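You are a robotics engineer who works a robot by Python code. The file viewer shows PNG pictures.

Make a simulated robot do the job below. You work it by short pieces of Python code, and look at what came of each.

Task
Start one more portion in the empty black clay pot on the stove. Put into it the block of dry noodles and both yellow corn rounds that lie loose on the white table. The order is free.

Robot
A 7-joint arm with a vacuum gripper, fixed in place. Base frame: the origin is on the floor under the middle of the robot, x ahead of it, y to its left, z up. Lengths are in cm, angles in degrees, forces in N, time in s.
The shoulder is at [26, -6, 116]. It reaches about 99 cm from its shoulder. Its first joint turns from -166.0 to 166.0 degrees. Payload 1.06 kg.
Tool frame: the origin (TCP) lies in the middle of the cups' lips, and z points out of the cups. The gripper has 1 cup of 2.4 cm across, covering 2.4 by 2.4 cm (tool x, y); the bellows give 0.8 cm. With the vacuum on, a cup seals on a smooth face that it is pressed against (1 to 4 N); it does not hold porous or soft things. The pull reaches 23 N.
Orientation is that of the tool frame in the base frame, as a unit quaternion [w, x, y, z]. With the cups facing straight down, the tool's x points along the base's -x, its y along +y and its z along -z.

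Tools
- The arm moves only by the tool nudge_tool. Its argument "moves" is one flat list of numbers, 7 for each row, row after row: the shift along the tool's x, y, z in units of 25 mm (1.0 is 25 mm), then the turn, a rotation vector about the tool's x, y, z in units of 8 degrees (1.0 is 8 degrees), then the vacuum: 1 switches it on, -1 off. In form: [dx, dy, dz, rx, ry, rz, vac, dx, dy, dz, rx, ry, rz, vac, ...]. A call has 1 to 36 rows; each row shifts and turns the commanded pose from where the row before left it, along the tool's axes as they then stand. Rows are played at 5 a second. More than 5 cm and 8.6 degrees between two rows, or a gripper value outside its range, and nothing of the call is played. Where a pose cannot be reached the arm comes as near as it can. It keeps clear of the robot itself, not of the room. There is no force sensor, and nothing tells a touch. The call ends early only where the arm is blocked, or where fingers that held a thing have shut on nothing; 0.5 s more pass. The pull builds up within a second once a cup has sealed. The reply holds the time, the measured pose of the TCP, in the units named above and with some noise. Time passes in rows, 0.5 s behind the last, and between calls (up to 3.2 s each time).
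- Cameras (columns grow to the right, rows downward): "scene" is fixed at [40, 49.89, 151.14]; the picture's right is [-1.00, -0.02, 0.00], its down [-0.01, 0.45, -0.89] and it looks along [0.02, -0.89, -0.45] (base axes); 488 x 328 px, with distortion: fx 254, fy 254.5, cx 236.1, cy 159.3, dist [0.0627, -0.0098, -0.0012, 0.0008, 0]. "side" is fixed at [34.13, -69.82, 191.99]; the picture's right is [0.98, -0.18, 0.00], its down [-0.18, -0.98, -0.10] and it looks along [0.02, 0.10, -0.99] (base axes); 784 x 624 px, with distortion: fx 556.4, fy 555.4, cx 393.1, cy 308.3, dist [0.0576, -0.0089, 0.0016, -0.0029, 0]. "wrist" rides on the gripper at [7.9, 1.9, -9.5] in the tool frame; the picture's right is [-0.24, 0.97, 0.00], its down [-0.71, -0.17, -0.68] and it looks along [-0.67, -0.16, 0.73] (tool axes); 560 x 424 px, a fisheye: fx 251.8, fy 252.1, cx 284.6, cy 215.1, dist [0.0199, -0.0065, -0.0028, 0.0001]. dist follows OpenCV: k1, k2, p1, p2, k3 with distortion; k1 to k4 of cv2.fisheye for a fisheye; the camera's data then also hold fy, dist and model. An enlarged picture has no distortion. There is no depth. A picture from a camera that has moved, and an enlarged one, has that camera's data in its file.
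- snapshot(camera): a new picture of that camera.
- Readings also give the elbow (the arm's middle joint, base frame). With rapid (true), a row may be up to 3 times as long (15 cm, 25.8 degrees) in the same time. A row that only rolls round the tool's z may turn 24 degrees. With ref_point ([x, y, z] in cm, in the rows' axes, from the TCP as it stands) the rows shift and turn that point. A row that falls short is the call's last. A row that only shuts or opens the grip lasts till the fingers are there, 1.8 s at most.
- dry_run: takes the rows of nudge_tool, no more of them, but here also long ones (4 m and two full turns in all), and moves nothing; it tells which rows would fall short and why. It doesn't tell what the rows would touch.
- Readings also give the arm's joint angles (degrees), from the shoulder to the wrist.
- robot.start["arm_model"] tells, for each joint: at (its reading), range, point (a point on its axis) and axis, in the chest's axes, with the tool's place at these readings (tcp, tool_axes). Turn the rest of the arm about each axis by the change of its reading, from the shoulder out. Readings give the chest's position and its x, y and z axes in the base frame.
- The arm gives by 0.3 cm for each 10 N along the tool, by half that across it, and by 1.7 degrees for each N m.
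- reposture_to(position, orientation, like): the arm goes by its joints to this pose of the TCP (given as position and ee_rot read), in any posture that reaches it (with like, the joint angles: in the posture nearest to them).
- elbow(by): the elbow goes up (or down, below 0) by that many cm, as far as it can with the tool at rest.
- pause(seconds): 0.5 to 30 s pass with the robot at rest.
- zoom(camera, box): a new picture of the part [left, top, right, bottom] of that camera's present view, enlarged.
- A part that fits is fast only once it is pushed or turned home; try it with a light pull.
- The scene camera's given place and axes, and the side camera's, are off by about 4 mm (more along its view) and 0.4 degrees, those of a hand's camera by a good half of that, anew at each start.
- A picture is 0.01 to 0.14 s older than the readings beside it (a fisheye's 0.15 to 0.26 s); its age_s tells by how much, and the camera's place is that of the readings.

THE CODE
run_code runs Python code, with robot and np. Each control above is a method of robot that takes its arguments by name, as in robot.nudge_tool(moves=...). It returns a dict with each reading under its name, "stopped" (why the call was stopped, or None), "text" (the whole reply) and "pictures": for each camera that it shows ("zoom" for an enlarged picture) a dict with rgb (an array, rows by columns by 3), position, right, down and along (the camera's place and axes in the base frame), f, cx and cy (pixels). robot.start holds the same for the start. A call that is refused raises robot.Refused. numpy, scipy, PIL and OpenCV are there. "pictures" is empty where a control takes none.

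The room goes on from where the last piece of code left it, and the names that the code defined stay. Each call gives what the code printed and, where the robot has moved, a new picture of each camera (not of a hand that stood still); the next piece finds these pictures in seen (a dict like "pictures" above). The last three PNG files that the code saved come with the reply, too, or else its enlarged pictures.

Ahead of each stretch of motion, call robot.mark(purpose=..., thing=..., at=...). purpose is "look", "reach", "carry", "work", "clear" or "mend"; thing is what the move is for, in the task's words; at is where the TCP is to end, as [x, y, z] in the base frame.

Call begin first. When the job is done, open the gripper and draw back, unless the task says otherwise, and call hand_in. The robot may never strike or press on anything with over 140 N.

Request:
begin()

```text
The code runs in /workdir/runs/start0.
time_s: 0.0
position: [38.48, -33.89, 127.76]
ee_rot: [0.0, 0.0, 1.0, 0.0]
joint angles: [50.2, -13.9, -2.4, 124.8, -0.6, 69.1, -52.2]
elbow: [21.77, -1.17, 157.19]
chest position: [26.18, -0.1, 116.0]
chest axes: [[1.0, -0.0004, -0.0008], [0.0004, 1.0, 0.0005], [0.0008, -0.0005, 1.0]]
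at 0 s; pictures: scene, wrist, side
```

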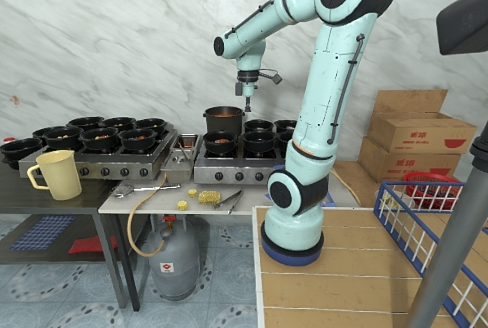

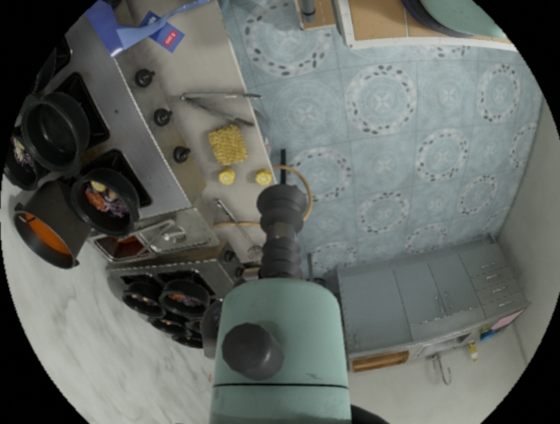

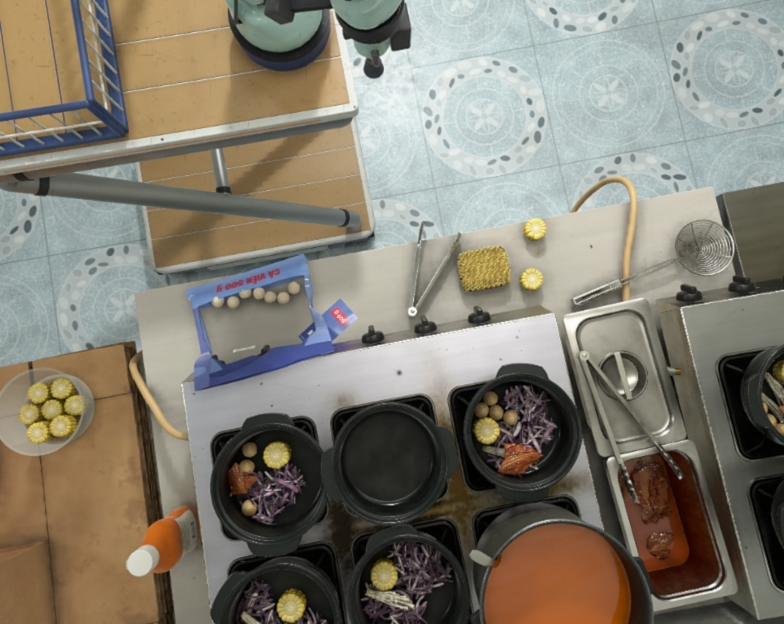

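```python
print(robot.start.keys())
print(robot.start['text'])
print(robot.start['arm_model'])
for k,p in robot.start['pictures'].items():
    print(k,{a:b for a,b in p.items() if a!='rgb'})
z1=robot.zoom(camera='side',box=[440,200,570,310])
z2=robot.zoom(camera='scene',box=[165,175,245,225])
z3=robot.zoom(camera='side',box=[300,380,480,540])
print({a:b for a,b in z1['pictures']['zoom'].items() if a!='rgb'}, z1['pictures']['zoom']['rgb'].shape)
```

```text
dict_keys(['stopped', 'text', 'time_s', 'position', 'ee_rot', 'joint angles', 'elbow', 'chest position', 'chest axes', 'pictures', 'arm_model'])
time_s: 0.0
position: [38.48, -33.89, 127.76]
ee_rot: [0.0, 0.0, 1.0, 0.0]
joint angles: [50.2, -13.9, -2.4, 124.8, -0.6, 69.1, -52.2]
elbow: [21.77, -1.17, 157.19]
chest position: [26.18, -0.1, 116.0]
chest axes: [[1.0, -0.0004, -0.0008], [0.0004, 1.0, 0.0005], [0.0008, -0.0005, 1.0]]
{'at': [50.16, -13.91, -2.38, 124.79, -0.61, 69.11, -52.23], 'range': [[-164.0, 164.0], [-84.0, 118.0], [-147.0, 147.0], [2.0, 147.0], [-164.0, 164.0], [-115.0, 115.0], [-172.0, 172.0]], 'point': [[-0.08, -5.95, -14.94], [-0.09, -5.95, 0.06], [-2.01, -3.65, 12.09], [-4.16, -1.35, 41.13], [3.38, -11.15, 40.65], [12.26, -33.74, 31.77], [12.27, -33.75, 24.77]], 'axis': [[0.0008, -0.0005, -1.0], [0.7679, 0.6406, 0.0003], [-0.1547, 0.185, 0.9705], [0.793, 0.6091, 0.0103], [0.5722, -0.7389, -0.3559], [0.7907, 0.6122, 0.0003], [0.0008, -0.0004, -1.0]], 'slides': [False, False, False, False, False, False, False], 'tcp': [12.28, -33.75, 11.97], 'tool_axes': [[-1.0, 0.0004, -0.0008], [0.0004, 1.0, -0.0004], [0.0008, -0.0004, -1.0]]}
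scene {'position': array([ 40.  ,  49.89, 151.14]), 'right': array([-0.9998, -0.0213,  0.    ]), 'down': array([-0.0095,  0.4471, -0.8944]), 'along': array([ 0.019 , -0.8942, -0.4472]), 'f': 254.0, 'cx': 236.1, 'cy': 159.3, 'fy': 254.5, 'dist': array([ 0.0627, -0.0098, -0.0012,  0.0008,  0.    ]), 'model': 'radial', 'age_s': 0.097}
wrist {'position': array([ 30.58, -32.  , 137.4 ]), 'right': array([ 0.2367,  0.9716, -0.0012]), 'down': array([ 0.7091, -0.1718,  0.6838]), 'along': array([ 0.6642, -0.1627, -0.7296]), 'f': 251.8, 'cx': 284.6, 'cy': 215.1, 'fy': 252.1, 'dist': array([ 0.0199, -0.0065, -0.0028,  0.0001]), 'model': 'fisheye', 'age_s': 0.212}
side {'position': array([ 34.13, -69.82, 191.99]), 'right': array([ 0.983 , -0.1835,  0.    ]), 'down': array([-0.1825, -0.9777, -0.1043]), 'along': array([ 0.0191,  0.1025, -0.9945]), 'f': 556.4, 'cx': 393.1, 'cy': 308.3, 'fy': 555.4, 'dist': array([ 0.0576, -0.0089,  0.0016, -0.0029,  0.    ]), 'model': 'radial', 'age_s': 0.057}
{'position': array([ 34.13, -69.82, 191.99]), 'right': array([ 0.983 , -0.1835,  0.    ]), 'down': array([-0.1825, -0.9777, -0.1043]), 'along': array([ 0.0191,  0.1025, -0.9945]), 'f': 3182.9, 'cx': -246.8, 'cy': 620.1, 'age_s': 0.057} (630, 784, 3)
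at 0 s; pictures: 002_zoom.png, 003_zoom.png, 004_zoom.png
```

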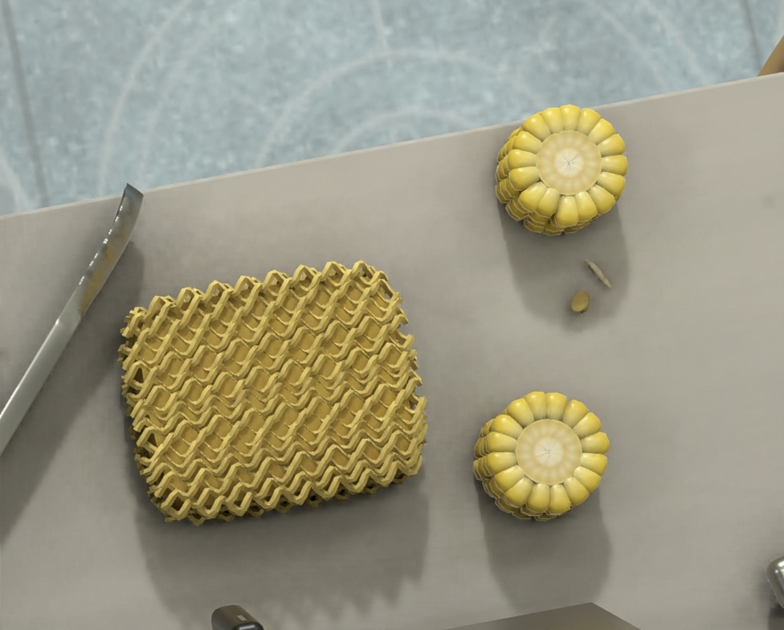

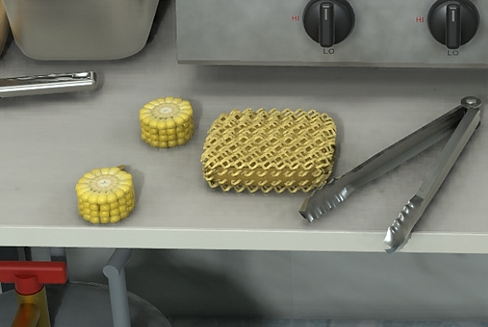

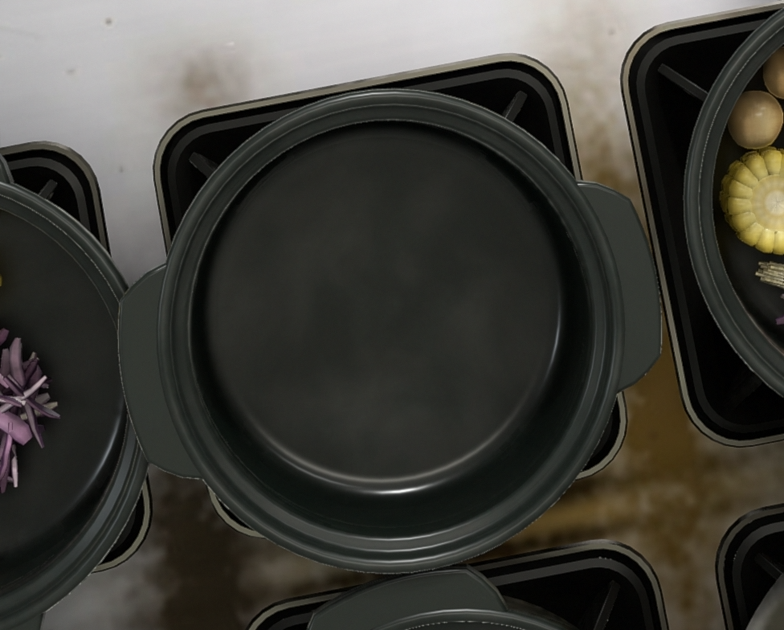

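```python
import cv2
from PIL import Image
def ray(p,u,v):
    f=p['f']; fy=p.get('fy',f)
    if 'dist' in p and p.get('dist') is not None:
        K=np.array([[f,0,p['cx']],[0,fy,p['cy']],[0,0,1.]])
        pt=np.array([[[u,v]]],float)
        if p['model']=='fisheye':
            x,y=cv2.fisheye.undistortPoints(pt,K,np.array(p['dist'],float))[0,0]
        else:
            x,y=cv2.undistortPoints(pt,K,np.array(p['dist'],float))[0,0]
    else:
        x=(u-p['cx'])/f; y=(v-p['cy'])/fy
    d=x*np.array(p['right'])+y*np.array(p['down'])+np.array(p['along'])
    return np.array(p['position'],float), d/np.linalg.norm(d)
def tri(*rs):
    A=np.zeros((3,3));b=np.zeros(3)
    for o,d in rs:
        M=np.eye(3)-np.outer(d,d);A+=M;b+=M@o
    X=np.linalg.solve(A,b)
    return X,[round(float(np.linalg.norm(np.cross(X-o,d))),2) for o,d in rs]
def onz(r,z):
    o,d=r; return o+d*(z-o[2])/d[2]
def proj(p,X):
    q=np.array(X,float)-p['position']
    c=np.array([q@p['right'],q@p['down'],q@p['along']])
    f=p['f']; fy=p.get('fy',f)
    if p.get('dist') is not None:
        K=np.array([[f,0,p['cx']],[0,fy,p['cy']],[0,0,1.]])
        if p['model']=='fisheye':
            return cv2.fisheye.projectPoints(c.reshape(1,1,3),np.zeros(3),np.zeros(3),K,np.array(p['dist'],float))[0][0,0]
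        return cv2.projectPoints(c.reshape(1,1,3),np.zeros(3),np.zeros(3),K,np.array(p['dist'],float))[0][0,0]
    return np.array([p['cx']+f*c[0]/c[2],p['cy']+fy*c[1]/c[2]])
Z1=z1['pictures']['zoom'];Z2=z2['pictures']['zoom'];Z3=z3['pictures']['zoom']
print('cornA',tri(ray(Z1,568.5,162),ray(Z2,104,182)))
print('cornB',tri(ray(Z1,548.5,452),ray(Z2,166.5,109)))
zw=robot.zoom(camera='wrist',box=[190,105,290,200]); ZW=zw['pictures']['zoom']
print({a:b for a,b in ZW.items() if a!='rgb'})
z4=robot.zoom(camera='scene',box=[225,115,295,165]); Z4=z4['pictures']['zoom']
zw2=robot.zoom(camera='wrist',box=[10,80,120,190]); ZW2=zw2['pictures']['zoom']
```

```text
cornA (array([ 67.80483625, -47.33105525,  79.49064581]), [0.44, 0.44])
cornB (array([ 64.83488181, -57.53057417,  79.44523677]), [0.5, 0.5])
{'position': array([ 30.58, -32.  , 137.4 ]), 'right': array([ 0.2367,  0.9716, -0.0012]), 'down': array([ 0.7091, -0.1718,  0.6838]), 'along': array([ 0.6642, -0.1627, -0.7296]), 'f': 1262.1, 'cx': 530.8, 'cy': 625.9, 'age_s': 0.212}
at 0 s; pictures: 005_zoom.png, 006_zoom.png, 007_zoom.png
```

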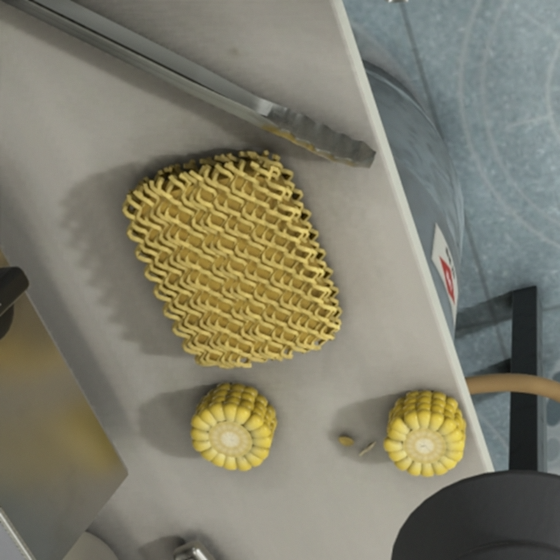

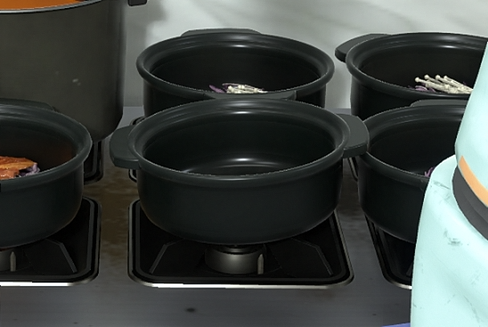

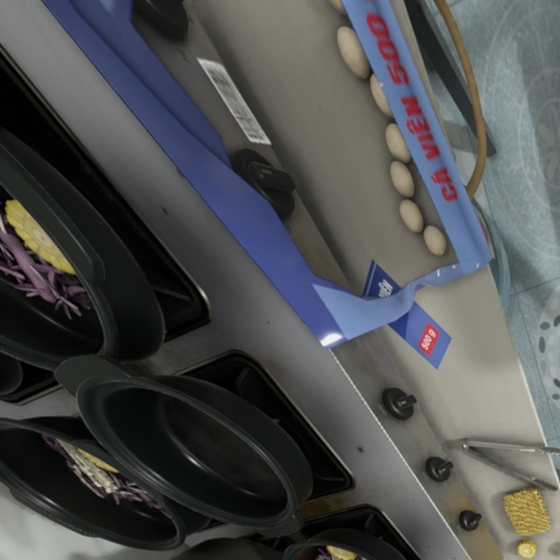

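```python
rA=[ray(Z1,568.5,162),ray(Z2,104,182),ray(ZW,423.5,446)]
rB=[ray(Z1,548.5,452),ray(Z2,166.5,109),ray(ZW,230.5,440)]
for n,r in (('A',rA),('B',rB)):
    print(n,tri(*r),tri(r[0],r[2]),tri(r[1],r[2]))
# crumb on table
print('crumb',tri(ray(Z1,580.5,302),ray(ZW,346,440)))
print('crumb2',tri(ray(Z1,597.5,273),ray(ZW,367,449)))
for n,zz,p in (('c1',Z1,(0,0)),):
    pass
def save(p,name,s=1):
    im=Image.fromarray(p['rgb']); im=im.resize((int(im.width*s),int(im.height*s)),Image.LANCZOS); im.save(name)
z5=robot.zoom(camera='scene',box=[172,183,224,216]); Z5=z5['pictures']['zoom']
save(Z5,'a.png',2.5); save(Z4,'b.png',2.5)
```

```text
A (array([ 67.93990615, -47.31115386,  79.73206868]), [0.24, 0.65, 0.42]) (array([ 68.15487168, -47.3481968 ,  80.05911301]), [0.08, 0.08]) (array([ 67.72911124, -47.17164997,  79.8769697 ]), [0.53, 0.53])
B (array([ 64.99803465, -57.4853136 ,  79.71813794]), [0.27, 0.75, 0.49]) (array([ 65.27741855, -57.5103033 ,  80.0312788 ]), [0.1, 0.1]) (array([ 64.73761212, -57.23684747,  79.94601668]), [0.6, 0.6])
crumb (array([ 68.1581618 , -52.08778296,  77.86999953]), [0.08, 0.08])
crumb2 (array([ 69.00964994, -51.13763976,  77.87016649]), [0.1, 0.1])
at 0 s; pictures: a.png, b.png
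```

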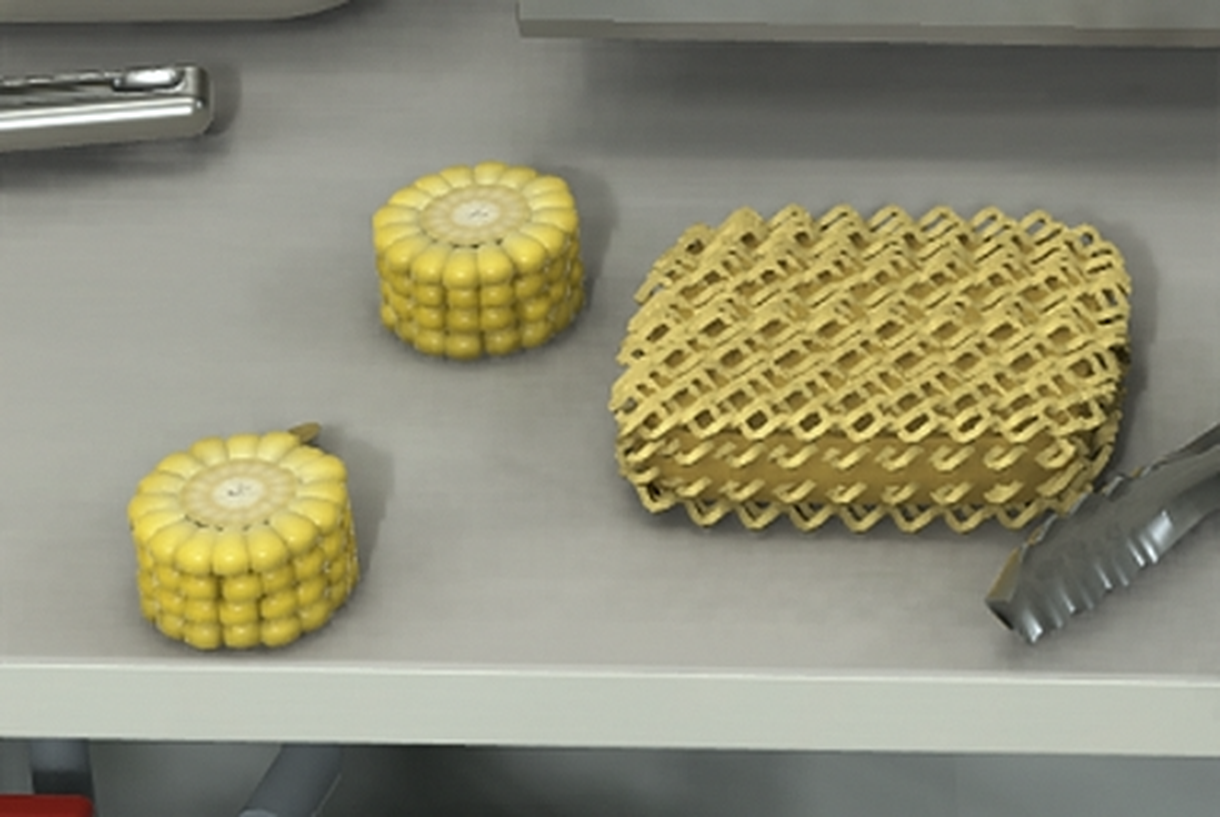

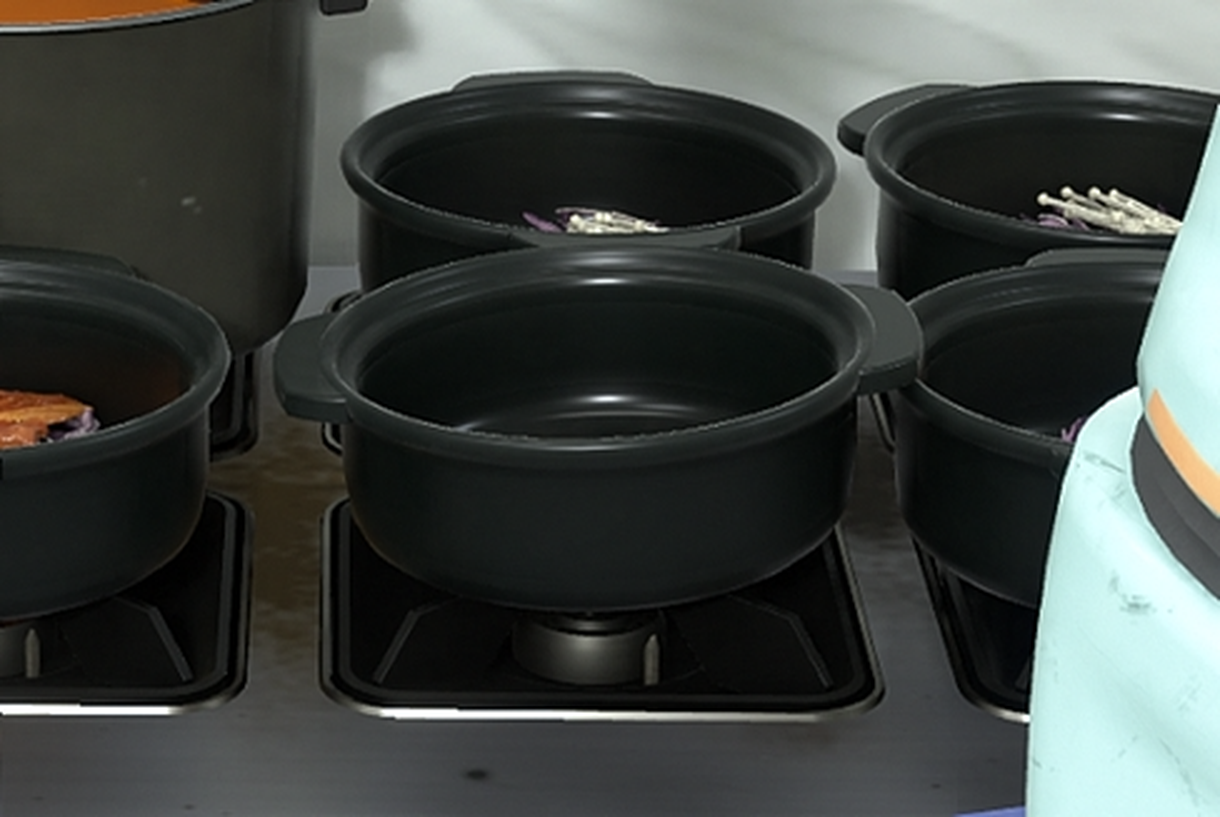

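```python
from scipy.optimize import least_squares
pts3=[(160,345),(168,265),(215,170),(300,107),(390,88),(480,107),(560,163),(607,240),(622,330),(612,410),(570,490),(480,555),(390,573),(300,555),(215,493),(172,420)]
pts4=np.array([(320,355),(345,305),(420,268),(520,249),(600,245),(700,251),(800,277),(860,310),(877,345),(850,395),(760,437),(600,457),(450,440),(350,403)])/2.5
ptsw=[(76,400),(90,380),(130,374),(190,390),(250,430),(285,472),(296,508),(280,527),(240,533),(180,516),(120,475),(85,430)]
def res(x,sets):
    out=[]
    for P,pts in sets:
        for u,v in pts:
            X=onz(ray(P,u,v),x[2]); out.append(np.hypot(X[0]-x[0],X[1]-x[1])-x[3])
    return out
for sets in ([(Z3,pts3),(Z4,pts4)],[(Z3,pts3),(ZW2,ptsw)],[(Z3,pts3),(Z4,pts4),(ZW2,ptsw)]):
    r=least_squares(res,[30,-85,100,10],args=(sets,)); print(r.x,np.std(r.fun))
# noodles
for z in (79.5,80,80.5):
    print(z,[onz(ray(Z1,u,v),z).round(1)[:2] for u,v in [(118,308),(395,255),(432,468),(152,522)]])
    print(z,[onz(ray(ZW,u,v),z).round(1)[:2] for u,v in [(117,190),(282,150),(347,338),(193,375)]])
    print(z,[onz(ray(Z5,u/2.5,v/2.5),z).round(1)[:2] for u,v in [(1130,442),(590,438),(675,205),(1135,210)]])
```

```text
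[ 30.30873927 -85.02815803  98.51889369   9.75417451] 0.4221445404416868
[ 30.87519418 -84.60437084 100.48925904   9.86812047] 0.6461671840565543
[ 30.49161249 -85.53348244  98.63234391  10.05160869] 1.046984416449113
79.5 [array([ 51.2, -49.6]), array([ 61.4, -49.5]), array([ 61.1, -57.3]), array([ 50.9, -57.4])]
79.5 [array([ 51.1, -57.3]), array([ 51.1, -49. ]), array([ 61.2, -49.3]), array([ 61.4, -58. ])]
79.5 [array([ 49.7, -49.2]), array([ 60.6, -49.1]), array([ 60.1, -57.5]), array([ 50.2, -57.5])]
80 [array([ 51.2, -49.6]), array([ 61.3, -49.6]), array([ 61. , -57.4]), array([ 50.8, -57.4])]
80 [array([ 50.9, -57.1]), array([ 50.9, -48.8]), array([ 60.9, -49.2]), array([ 61.1, -57.8])]
80 [array([ 49.6, -48.5]), array([ 60.5, -48.4]), array([ 60. , -56.8]), array([ 50.1, -56.8])]
80.5 [array([ 51.1, -49.7]), array([ 61.2, -49.7]), array([ 60.9, -57.4]), array([ 50.8, -57.5])]
80.5 [array([ 50.7, -56.9]), array([ 50.8, -48.7]), array([ 60.7, -49. ]), array([ 60.8, -57.6])]
80.5 [array([ 49.5, -47.8]), array([ 60.3, -47.7]), array([ 59.8, -56. ]), array([ 50.1, -56. ])]
at 0 s; pictures: none, as the robot has not moved
```

```python
Z6=robot.zoom(camera='side',box=[450,355,590,505])['pictures']['zoom']
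ZW3=robot.zoom(camera='wrist',box=[72,170,142,235])['pictures']['zoom']
Z7=robot.zoom(camera='scene',box=[205,30,305,120])['pictures']['zoom']
save(Z6,'a.png',1.5); save(ZW3,'b.png',1.5); save(Z7,'c.png',2.5)
print(Z3['f'],Z4['f'],Z7['f'])
```

```text
2218.3 1671.6 946.1
at 0 s; pictures: a.png, b.png, c.png
```

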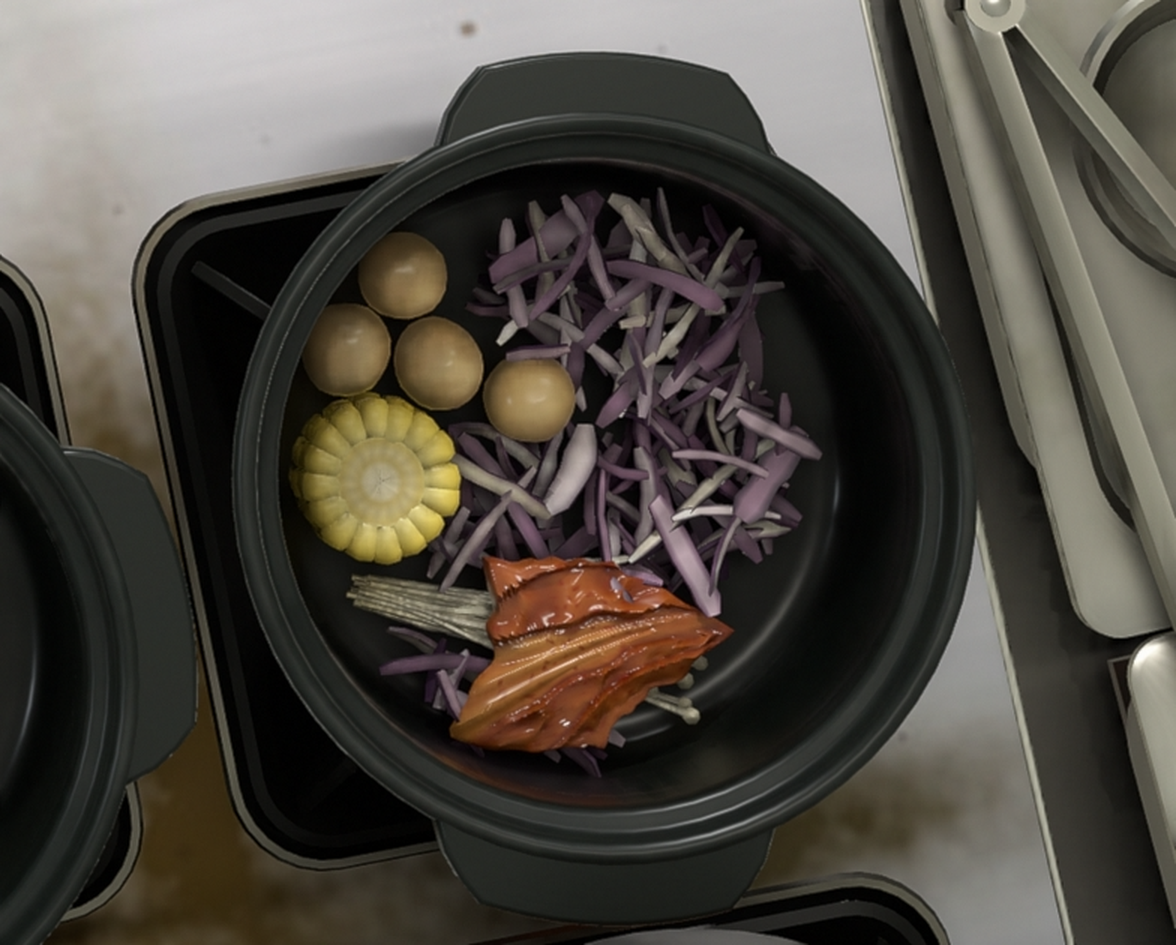

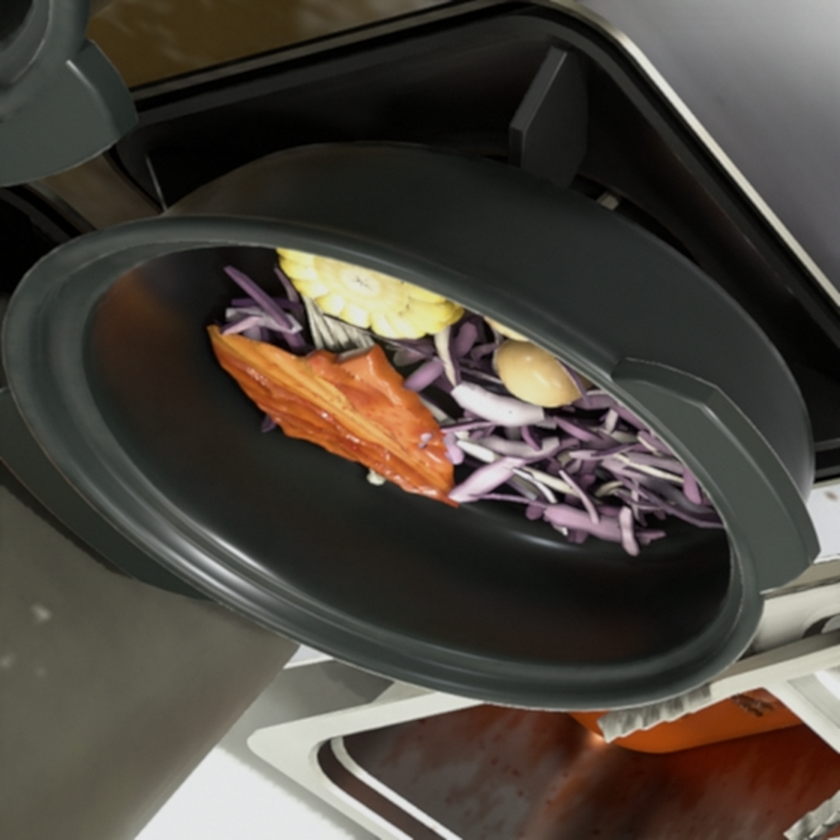

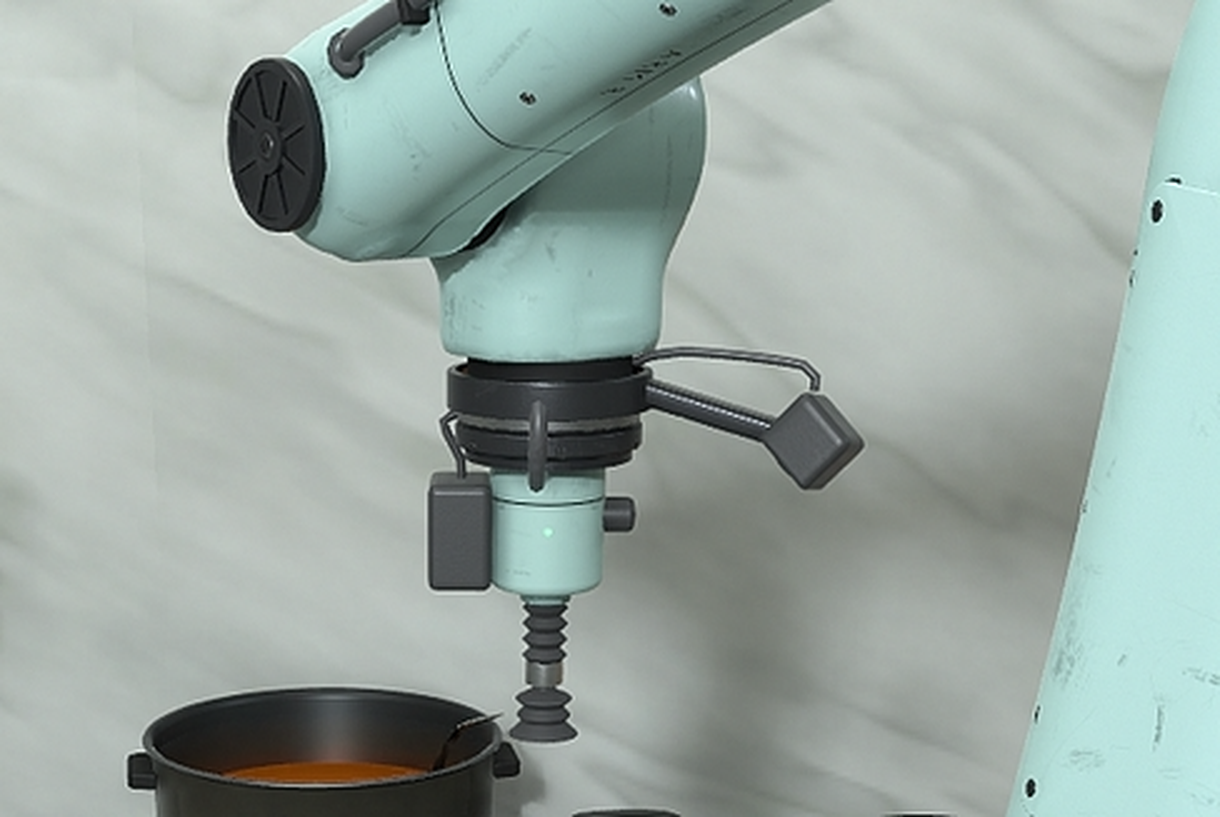

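```python
T0=np.array(robot.start['position'])
print(proj(Z7,T0)*2.5)
Z8=robot.zoom(camera='side',box=[330,20,430,100])['pictures']['zoom']
print(proj(Z8,T0),Z8['f'])
print('corn in next pot',tri(ray(Z6,380/1.5,482/1.5),ray(ZW3,360/1.5,281/1.5)))
print('meat tip',tri(ray(Z6,732/1.5,629/1.5),ray(ZW3,457/1.5,505/1.5)))
print('handle',tri(ray(Z6,478/1.5,68/1.5),ray(ZW3,710/1.5,402/1.5)),tri(ray(Z6,728/1.5,73/1.5),ray(ZW3,812/1.5,562/1.5)))
print('mush',tri(ray(Z6,691/1.5,715/1.5),ray(ZW3,376/1.5,477/1.5)))
save(Z8,'a.png',1)
```

```text
[527.07525801 723.05565579]
[342.05572347 361.62786978] 4394.8
corn in next pot (array([ 47.78754565, -83.39798823,  95.73320216]), [0.01, 0.01])
meat tip (array([ 56.46870374, -89.09952844,  94.74710507]), [0.0, 0.0])
handle (array([ 52.05068066, -72.91473554,  99.19576017]), [0.11, 0.11]) (array([ 58.3434931 , -74.27442204,  99.22979383]), [0.01, 0.01])
mush (array([ 54.98345768, -91.18737319,  94.39833534]), [0.01, 0.01])
at 0 s; pictures: a.png
```

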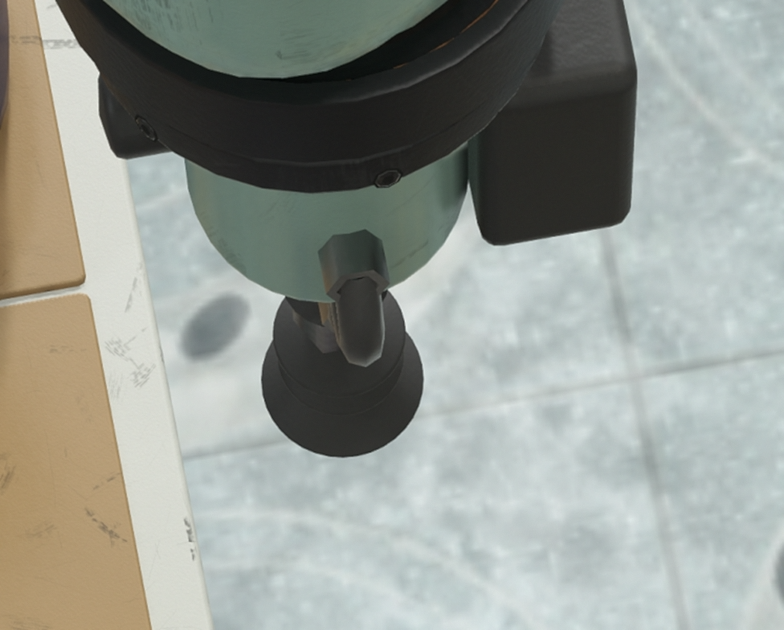

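```python
from scipy.spatial.transform import Rotation as Rot
from math import comb
R0=np.diag([-1.,1,-1])
cmd=T0.copy()
def bez(ctrl,n=400):
    c=np.array(ctrl,float);k=len(c)-1;t=np.linspace(0,1,n)[:,None]
    return sum(comb(k,i)*t**i*(1-t)**(k-i)*c[i] for i in range(k+1))
def sample(path,vmax=4.2,nmin=3):
    s=np.r_[0,np.cumsum(np.linalg.norm(np.diff(path,axis=0),axis=1))];L=s[-1]
    n=max(nmin,int(np.ceil(L*1.5/vmax)))
    t=np.arange(1,n+1)/n; q=(3*t**2-2*t**3)*L
    return np.stack([np.interp(q,s,path[:,i]) for i in range(3)],1)
def rows(pts,vac,start=None):
    p=cmd.copy() if start is None else np.array(start,float);out=[]
    vs=[vac]*len(pts) if np.isscalar(vac) else vac
    for q,v in zip(pts,vs):
        d=R0.T@(q-p)/2.5; out+=[*map(float,d),0,0,0,v];p=np.array(q)
    return out
def go(pts,vac):
    global cmd,last
    last=robot.nudge_tool(moves=rows(pts,vac)); cmd=np.array(pts[-1],float)
    print(last['text']); print('stopped',last['stopped'],'cmd',cmd.round(2))
    return last
W=np.array([[56,-53.3,87],[56,-53.3,79.5],[56,-55,105],[30.6,-86.5,106],[30.6,-86.5,95],[30.6,-86.5,106],[65.2,-57.4,100],[65.2,-57.4,79.5],[65,-57,104],[28,-80,105],[28,-80,95],[28,-80,105],[68.1,-47.2,95],[68.1,-47.2,79.5]])
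print(robot.dry_run(moves=rows(W,-1))['text'])
```

```text
would fall short: row 4, 5, 6 (row 4: the arm is stretched; short by 2.9 cm and 0.0 degrees; another posture of the arm reaches the last pose)
at 0 s; pictures: scene, wrist, side
```

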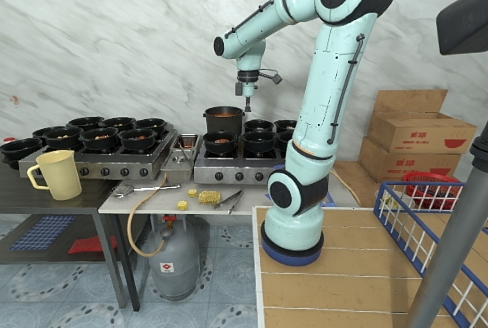

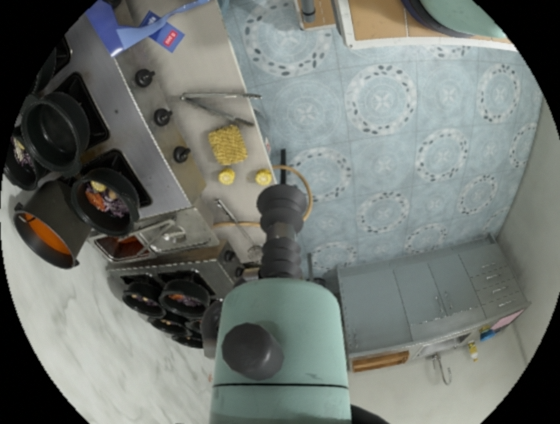

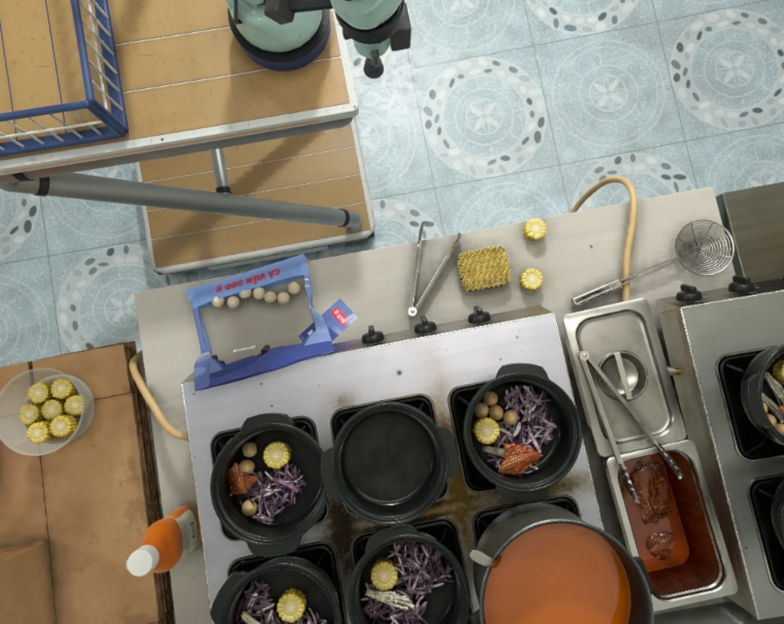

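```python
cmdR=R0.copy()
def rows(pts,vac,Rs=None):
    p=cmd.copy();Rp=cmdR.copy();out=[]
    vs=[vac]*len(pts) if np.isscalar(vac) else vac
    if Rs is None: Rs=[cmdR]*len(pts)
    for q,v,Rn in zip(pts,vs,Rs):
        d=Rp.T@(q-p)/2.5; r=np.degrees(Rot.from_matrix(Rp.T@Rn).as_rotvec())/8
        out+=[*map(float,d),*map(float,r),v];p=np.array(q,float);Rp=Rn
    return out
def go(pts,vac,Rs=None):
    global cmd,cmdR,last
    last=robot.nudge_tool(moves=rows(pts,vac,Rs)); cmd=np.array(pts[-1],float)
    if Rs is not None: cmdR=Rs[-1]
    print(last['text']); print('stopped',last['stopped'],'cmd',cmd.round(2))
    return last
def lean(a): return Rot.from_euler('x',-a,degrees=True).as_matrix()@R0
print(lean(6)[:,2])
W=np.array([[56,-51.7,87],[56,-51.7,79.5],[56,-55,105],[30.5,-84.8,105],[30.5,-84.8,95],[30.5,-84.8,105],[65.2,-57.4,100]])
print(robot.dry_run(moves=rows(W,-1,[R0,R0,R0,lean(6),lean(6),lean(6),R0]))['text'])
for z in (99,99.5):
    r=least_squares(lambda x:res([x[0],x[1],z,x[2]],[(Z3,pts3)]),[30,-85,10]);print(z,r.x,np.std(r.fun))
for n,(u,v),z in (('stove corner',(555,314),88),('knob',(478,308),84),('bag',(305,254),92),('bag2',(333,352),90),('next pot handle',(520,365),99.3)):
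    print(n,onz(ray(robot.start['pictures']['side'],u,v),z).round(1))
```

```text
[ 0.         -0.10452846 -0.9945219 ]
every row is in reach
99 [ 30.76860383 -84.99261548   9.63506847] 0.08413824797608299
99.5 [ 30.7866778  -84.9110335    9.58326145] 0.08368584315849004
stove corner [ 65.7 -65.7  88. ]
knob [ 52.5 -61.7  84. ]
bag [ 22.1 -46.8  92. ]
bag2 [ 23.8 -65.2  90. ]
next pot handle [ 54.8 -73.4  99.3]
at 0 s; pictures: scene, wrist, side
```

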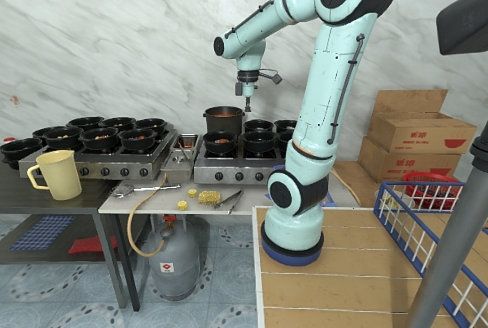

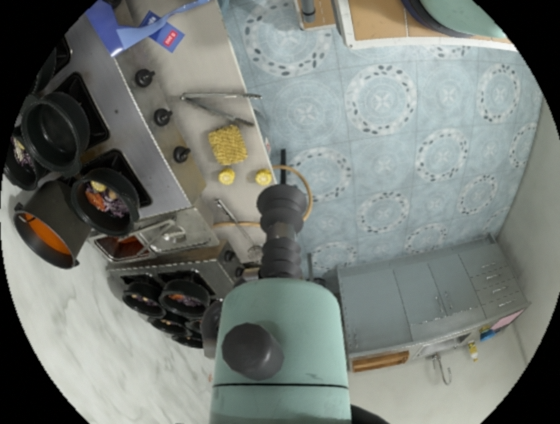

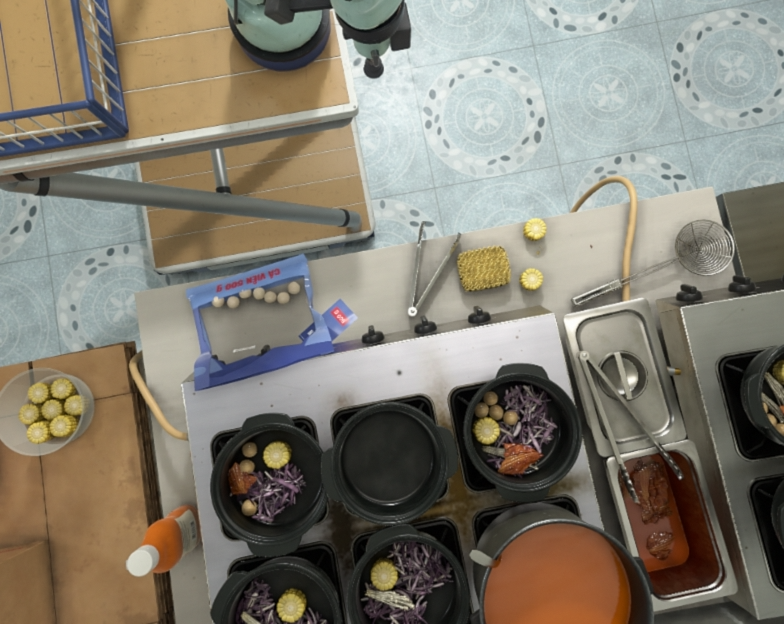

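```python
tgt=np.array([56.05,-52.0,85.0])
robot.mark(purpose='reach',thing='block of dry noodles',at=[56.05,-52.0,79.7])
go(sample(bez([cmd,[52,-48,112],[tgt[0],tgt[1],100],tgt]),4.6),-1)
```

```text
time_s: 4.4
position: [56.0, -51.92, 85.04]
ee_rot: [-0.001, 0.0, 1.0, 0.001]
joint angles: [49.4, 54.2, -0.4, 101.7, 0.7, 24.1, -50.3]
elbow: [49.24, -33.03, 136.88]
joints allow a turn about the tool's z of: [270.0, -180.0]
chest position: [26.12, -0.21, 116.02]
chest axes: [[1.0, 0.0, -0.0011], [0.0, 1.0, 0.0011], [0.0011, -0.0011, 1.0]]
stopped None cmd [ 56.05 -52.    85.  ]
at 4 s; pictures: scene, wrist, side
```

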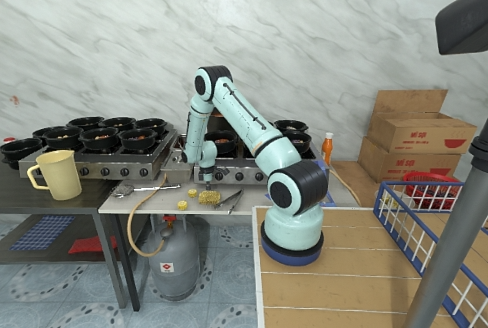

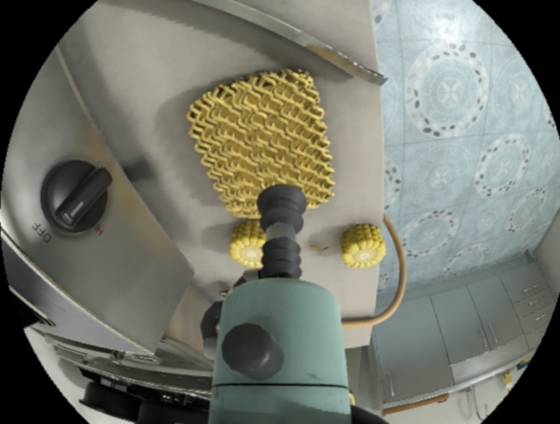

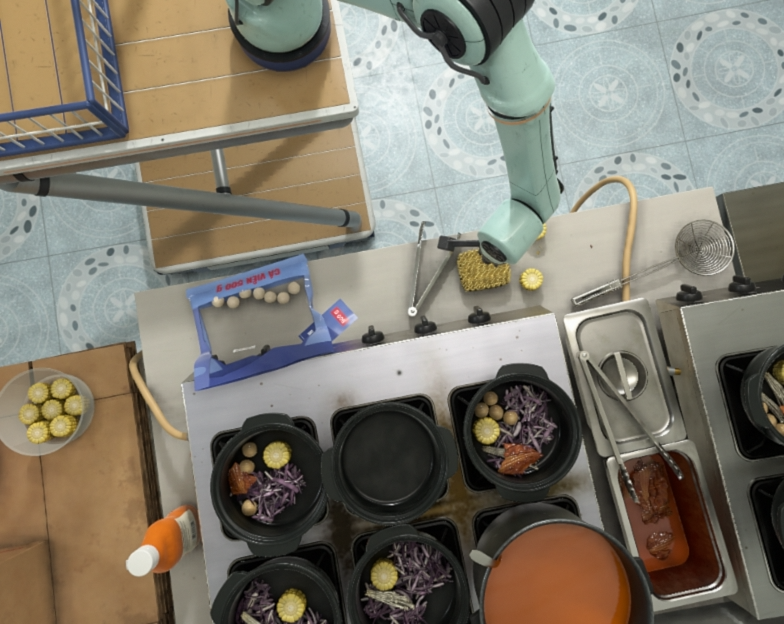

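```python
T1=np.array(last['position'])
W1=robot.zoom(camera='wrist',box=[175,55,400,280])['pictures']['zoom']
S1=robot.zoom(camera='scene',box=[172,176,224,214])['pictures']['zoom']
D1=robot.zoom(camera='side',box=[440,200,570,310])['pictures']['zoom']
save(W1,'a.png',2);save(S1,'b.png',2.5);save(D1,'c.png',1)
print(proj(S1,T1)*2.5,proj(W1,T1)*2,proj(D1,T1))
```

```text
[803.22196045 251.0147803 ] [558.79541266 767.32001949] [286.94160751 317.17160928]
at 4 s; pictures: a.png, b.png, c.png
```

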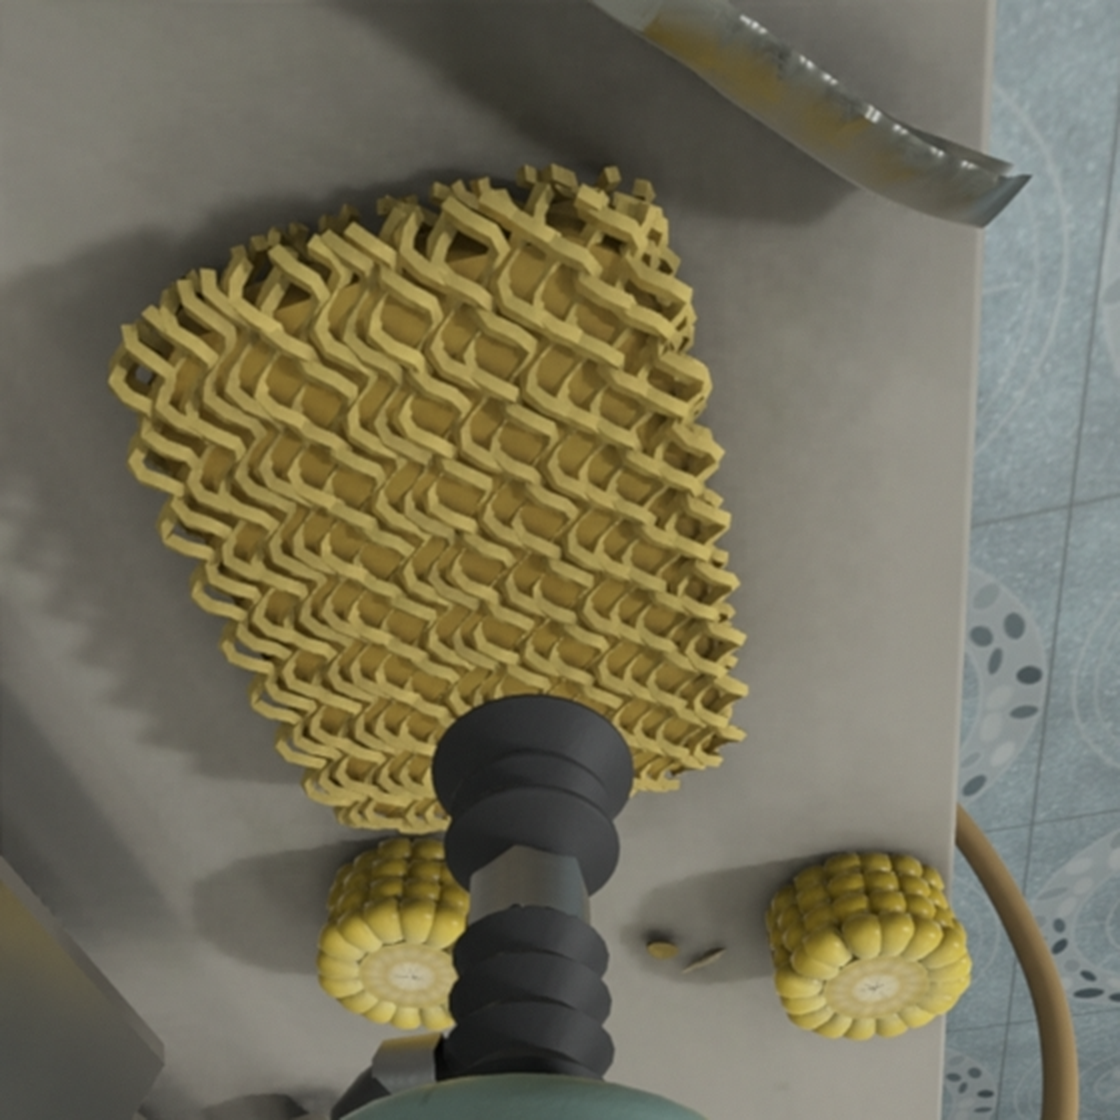

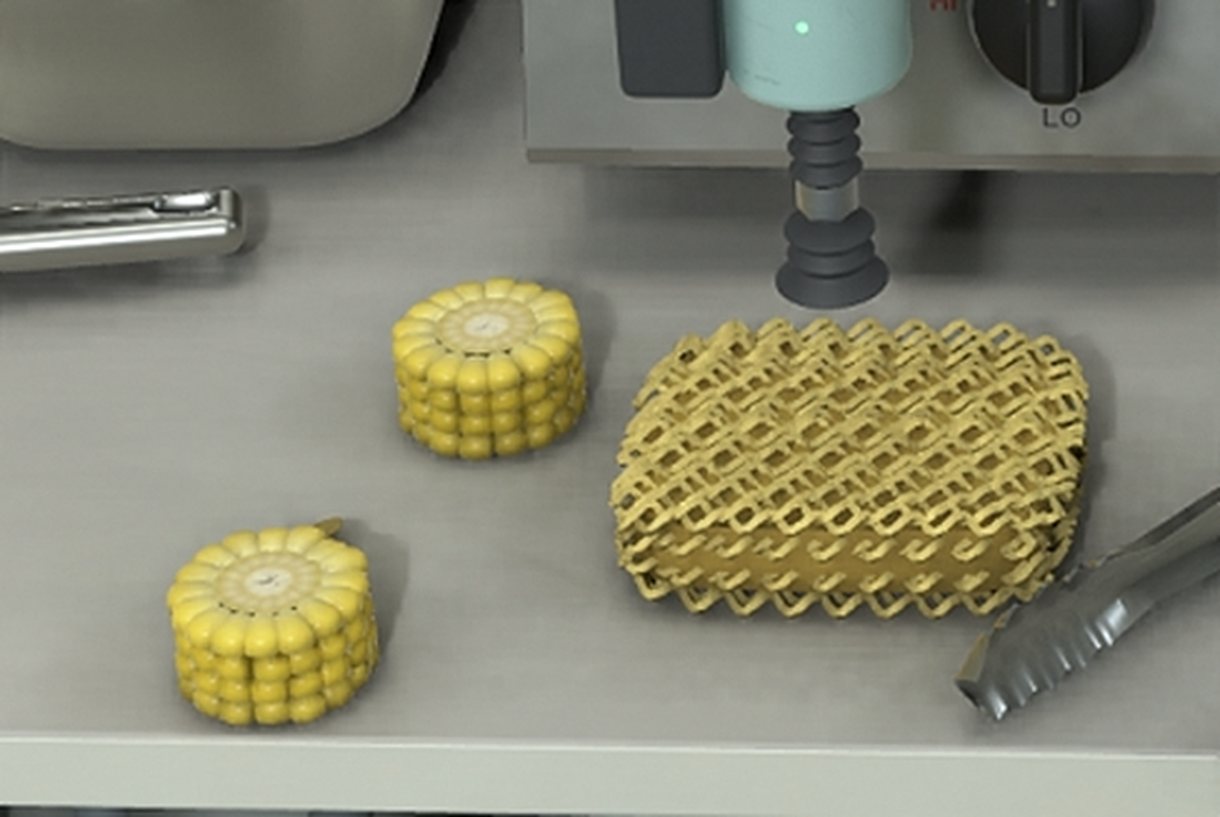

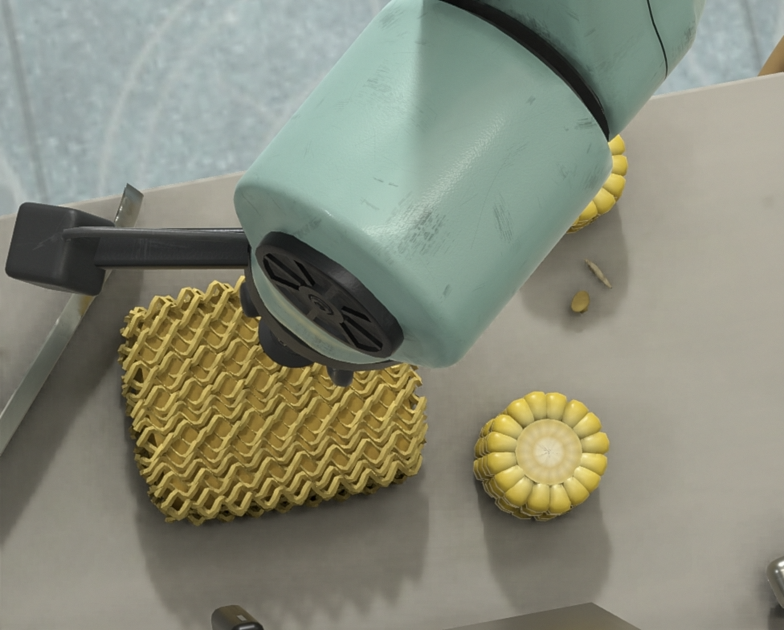

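```python
def Rq(q): return Rot.from_quat([q[1],q[2],q[3],q[0]]).as_matrix()
CAMS={'scene':0,'side':1,'wrist':2}
def corr(P,cam,e=None):
    e=(E if e is None else e)[CAMS[cam]]
    M=np.stack([P['right'],P['down'],P['along']],1)
    M2=M@Rot.from_rotvec(np.radians(e[3:])).as_matrix()
    Q=dict(P);Q['position']=np.array(P['position'])+M@e[:3];Q['right'],Q['down'],Q['along']=M2.T
    return Q
obs={'A':[(Z1,'side',568.5,162),(S1,'scene',265/2.5,581/2.5),(ZW,'wrist',423.5,446),(W1,'wrist',875/2,987/2)],
'B':[(Z1,'side',548.5,452),(S1,'scene',487/2.5,326/2.5),(ZW,'wrist',230.5,440),(W1,'wrist',205,488)],
'c1':[(Z1,'side',580.5,302),(ZW,'wrist',346,440),(W1,'wrist',331,474.5)],
'c2':[(Z1,'side',597.5,273),(ZW,'wrist',367,449),(W1,'wrist',351.5,480)],
'pc':[(Z6,'side',380/1.5,482/1.5),(ZW3,'wrist',360/1.5,281/1.5)],
'meat':[(Z6,'side',732/1.5,629/1.5),(ZW3,'wrist',457/1.5,505/1.5)],
'mush':[(Z6,'side',691/1.5,715/1.5),(ZW3,'wrist',376/1.5,477/1.5)],
}
known=[(Z7,'scene',544/2.5,733/2.5,T0),(S1,'scene',832.5/2.5,279/2.5,T1),(Z8,'side',342.5,377,T0),(D1,'side',294.5,331.5,T1)]
lip=[(432,768),(634,768),(533,694),(470,713),(600,715)]
def BA():
    global E,PT
    names=list(obs)
    X0=np.concatenate([tri(*[ray(P,u,v) for P,c,u,v in obs[n]])[0] for n in names])
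    def f(x):
        e=x[:18].reshape(3,6);X=x[18:].reshape(-1,3)
        o=list((e/np.array([[.4,.4,.6,.4,.4,.4]]*2+[[.25,.25,.3,.25,.25,.25]])).ravel())
        def rr(P,c,u,v,Y,s):
            oo,d=ray(corr(P,c,e),u,v);w=Y-oo;return list((w-d*(w@d))/s)
        for n,Y in zip(names,X):
            for P,c,u,v in obs[n]: o+=rr(P,c,u,v,Y,0.1 if c=='wrist' else 0.06)
        for P,c,u,v,Y in known: o+=rr(P,c,u,v,Y,0.09)
        for u,v in lip:
            Y=onz(ray(corr(W1,'wrist',e),u/2,v/2),T1[2]);o.append((np.linalg.norm(Y-T1)-1.22)/0.07)
        return np.array(o)
    r=least_squares(f,np.r_[np.zeros(18),X0]);E=r.x[:18].reshape(3,6);PT=dict(zip(names,r.x[18:].reshape(-1,3)))
    print(E.round(2),'rms',np.sqrt(np.mean(r.fun[18:]**2)).round(2),np.abs(r.fun[18:]).max().round(2))
    for n in names: print(n,PT[n].round(2))
BA()
# orthophotos of noodle top, for plane sweep
def ortho(P,x0,x1,y0,y1,z,s=0.04):
    xs=np.arange(x0,x1,s);ys=np.arange(y1,y0,-s);X,Y=np.meshgrid(xs,ys)
    q=np.stack([X,Y,np.full_like(X,z)],-1)-P['position']
    a=q@P['along'];u=P['cx']+P['f']*(q@P['right'])/a;v=P['cy']+P['f']*(q@P['down'])/a
    return cv2.remap(P['rgb'],u.astype('f4'),v.astype('f4'),cv2.INTER_LINEAR)
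for z in np.arange(79.4,80.9,0.2):
    a=ortho(corr(Z1,'side'),51,61,-57,-49,z)[...,0].astype('f4');b=ortho(corr(W1,'wrist'),52,58,-56,-50,z)[...,0].astype('f4')
    m=cv2.matchTemplate(a,b,cv2.TM_CCOEFF_NORMED);_,mx,_,l=cv2.minMaxLoc(m);print(round(z,1),round(mx,2),(np.array(l)-25)*0.04)
Image.fromarray(np.hstack([ortho(corr(Z1,'side'),49,63,-60,-46,80.1,0.025),ortho(corr(W1,'wrist'),49,63,-60,-46,80.1,0.025)])).save('a.png')
```

```text
[[-0.17  0.02  0.35  0.3  -0.26 -0.08]
 [ 0.08 -0.03  0.38  0.27 -0.12  0.07]
 [ 0.34 -0.09  0.2   0.11 -0.13  0.  ]] rms 0.2 0.56
A [ 67.87 -46.94  80.39]
B [ 64.95 -57.04  80.35]
c1 [ 67.8  -51.65  78.35]
c2 [ 68.67 -50.71  78.24]
pc [ 47.64 -82.79  95.85]
meat [ 56.26 -88.45  94.86]
mush [ 54.78 -90.52  94.52]
79.4 0.16 [ 2.   -0.32]
79.6 0.2 [ 2.2 -0.4]
79.8 0.28 [ 2.24 -0.32]
80.0 0.37 [ 2.24 -0.24]
80.2 0.5 [ 1.08 -0.16]
80.4 0.64 [-0.04 -0.12]
80.6 0.72 [ 0.   -0.04]
80.8 0.71 [0.08 0.04]
at 4 s; pictures: a.png
```

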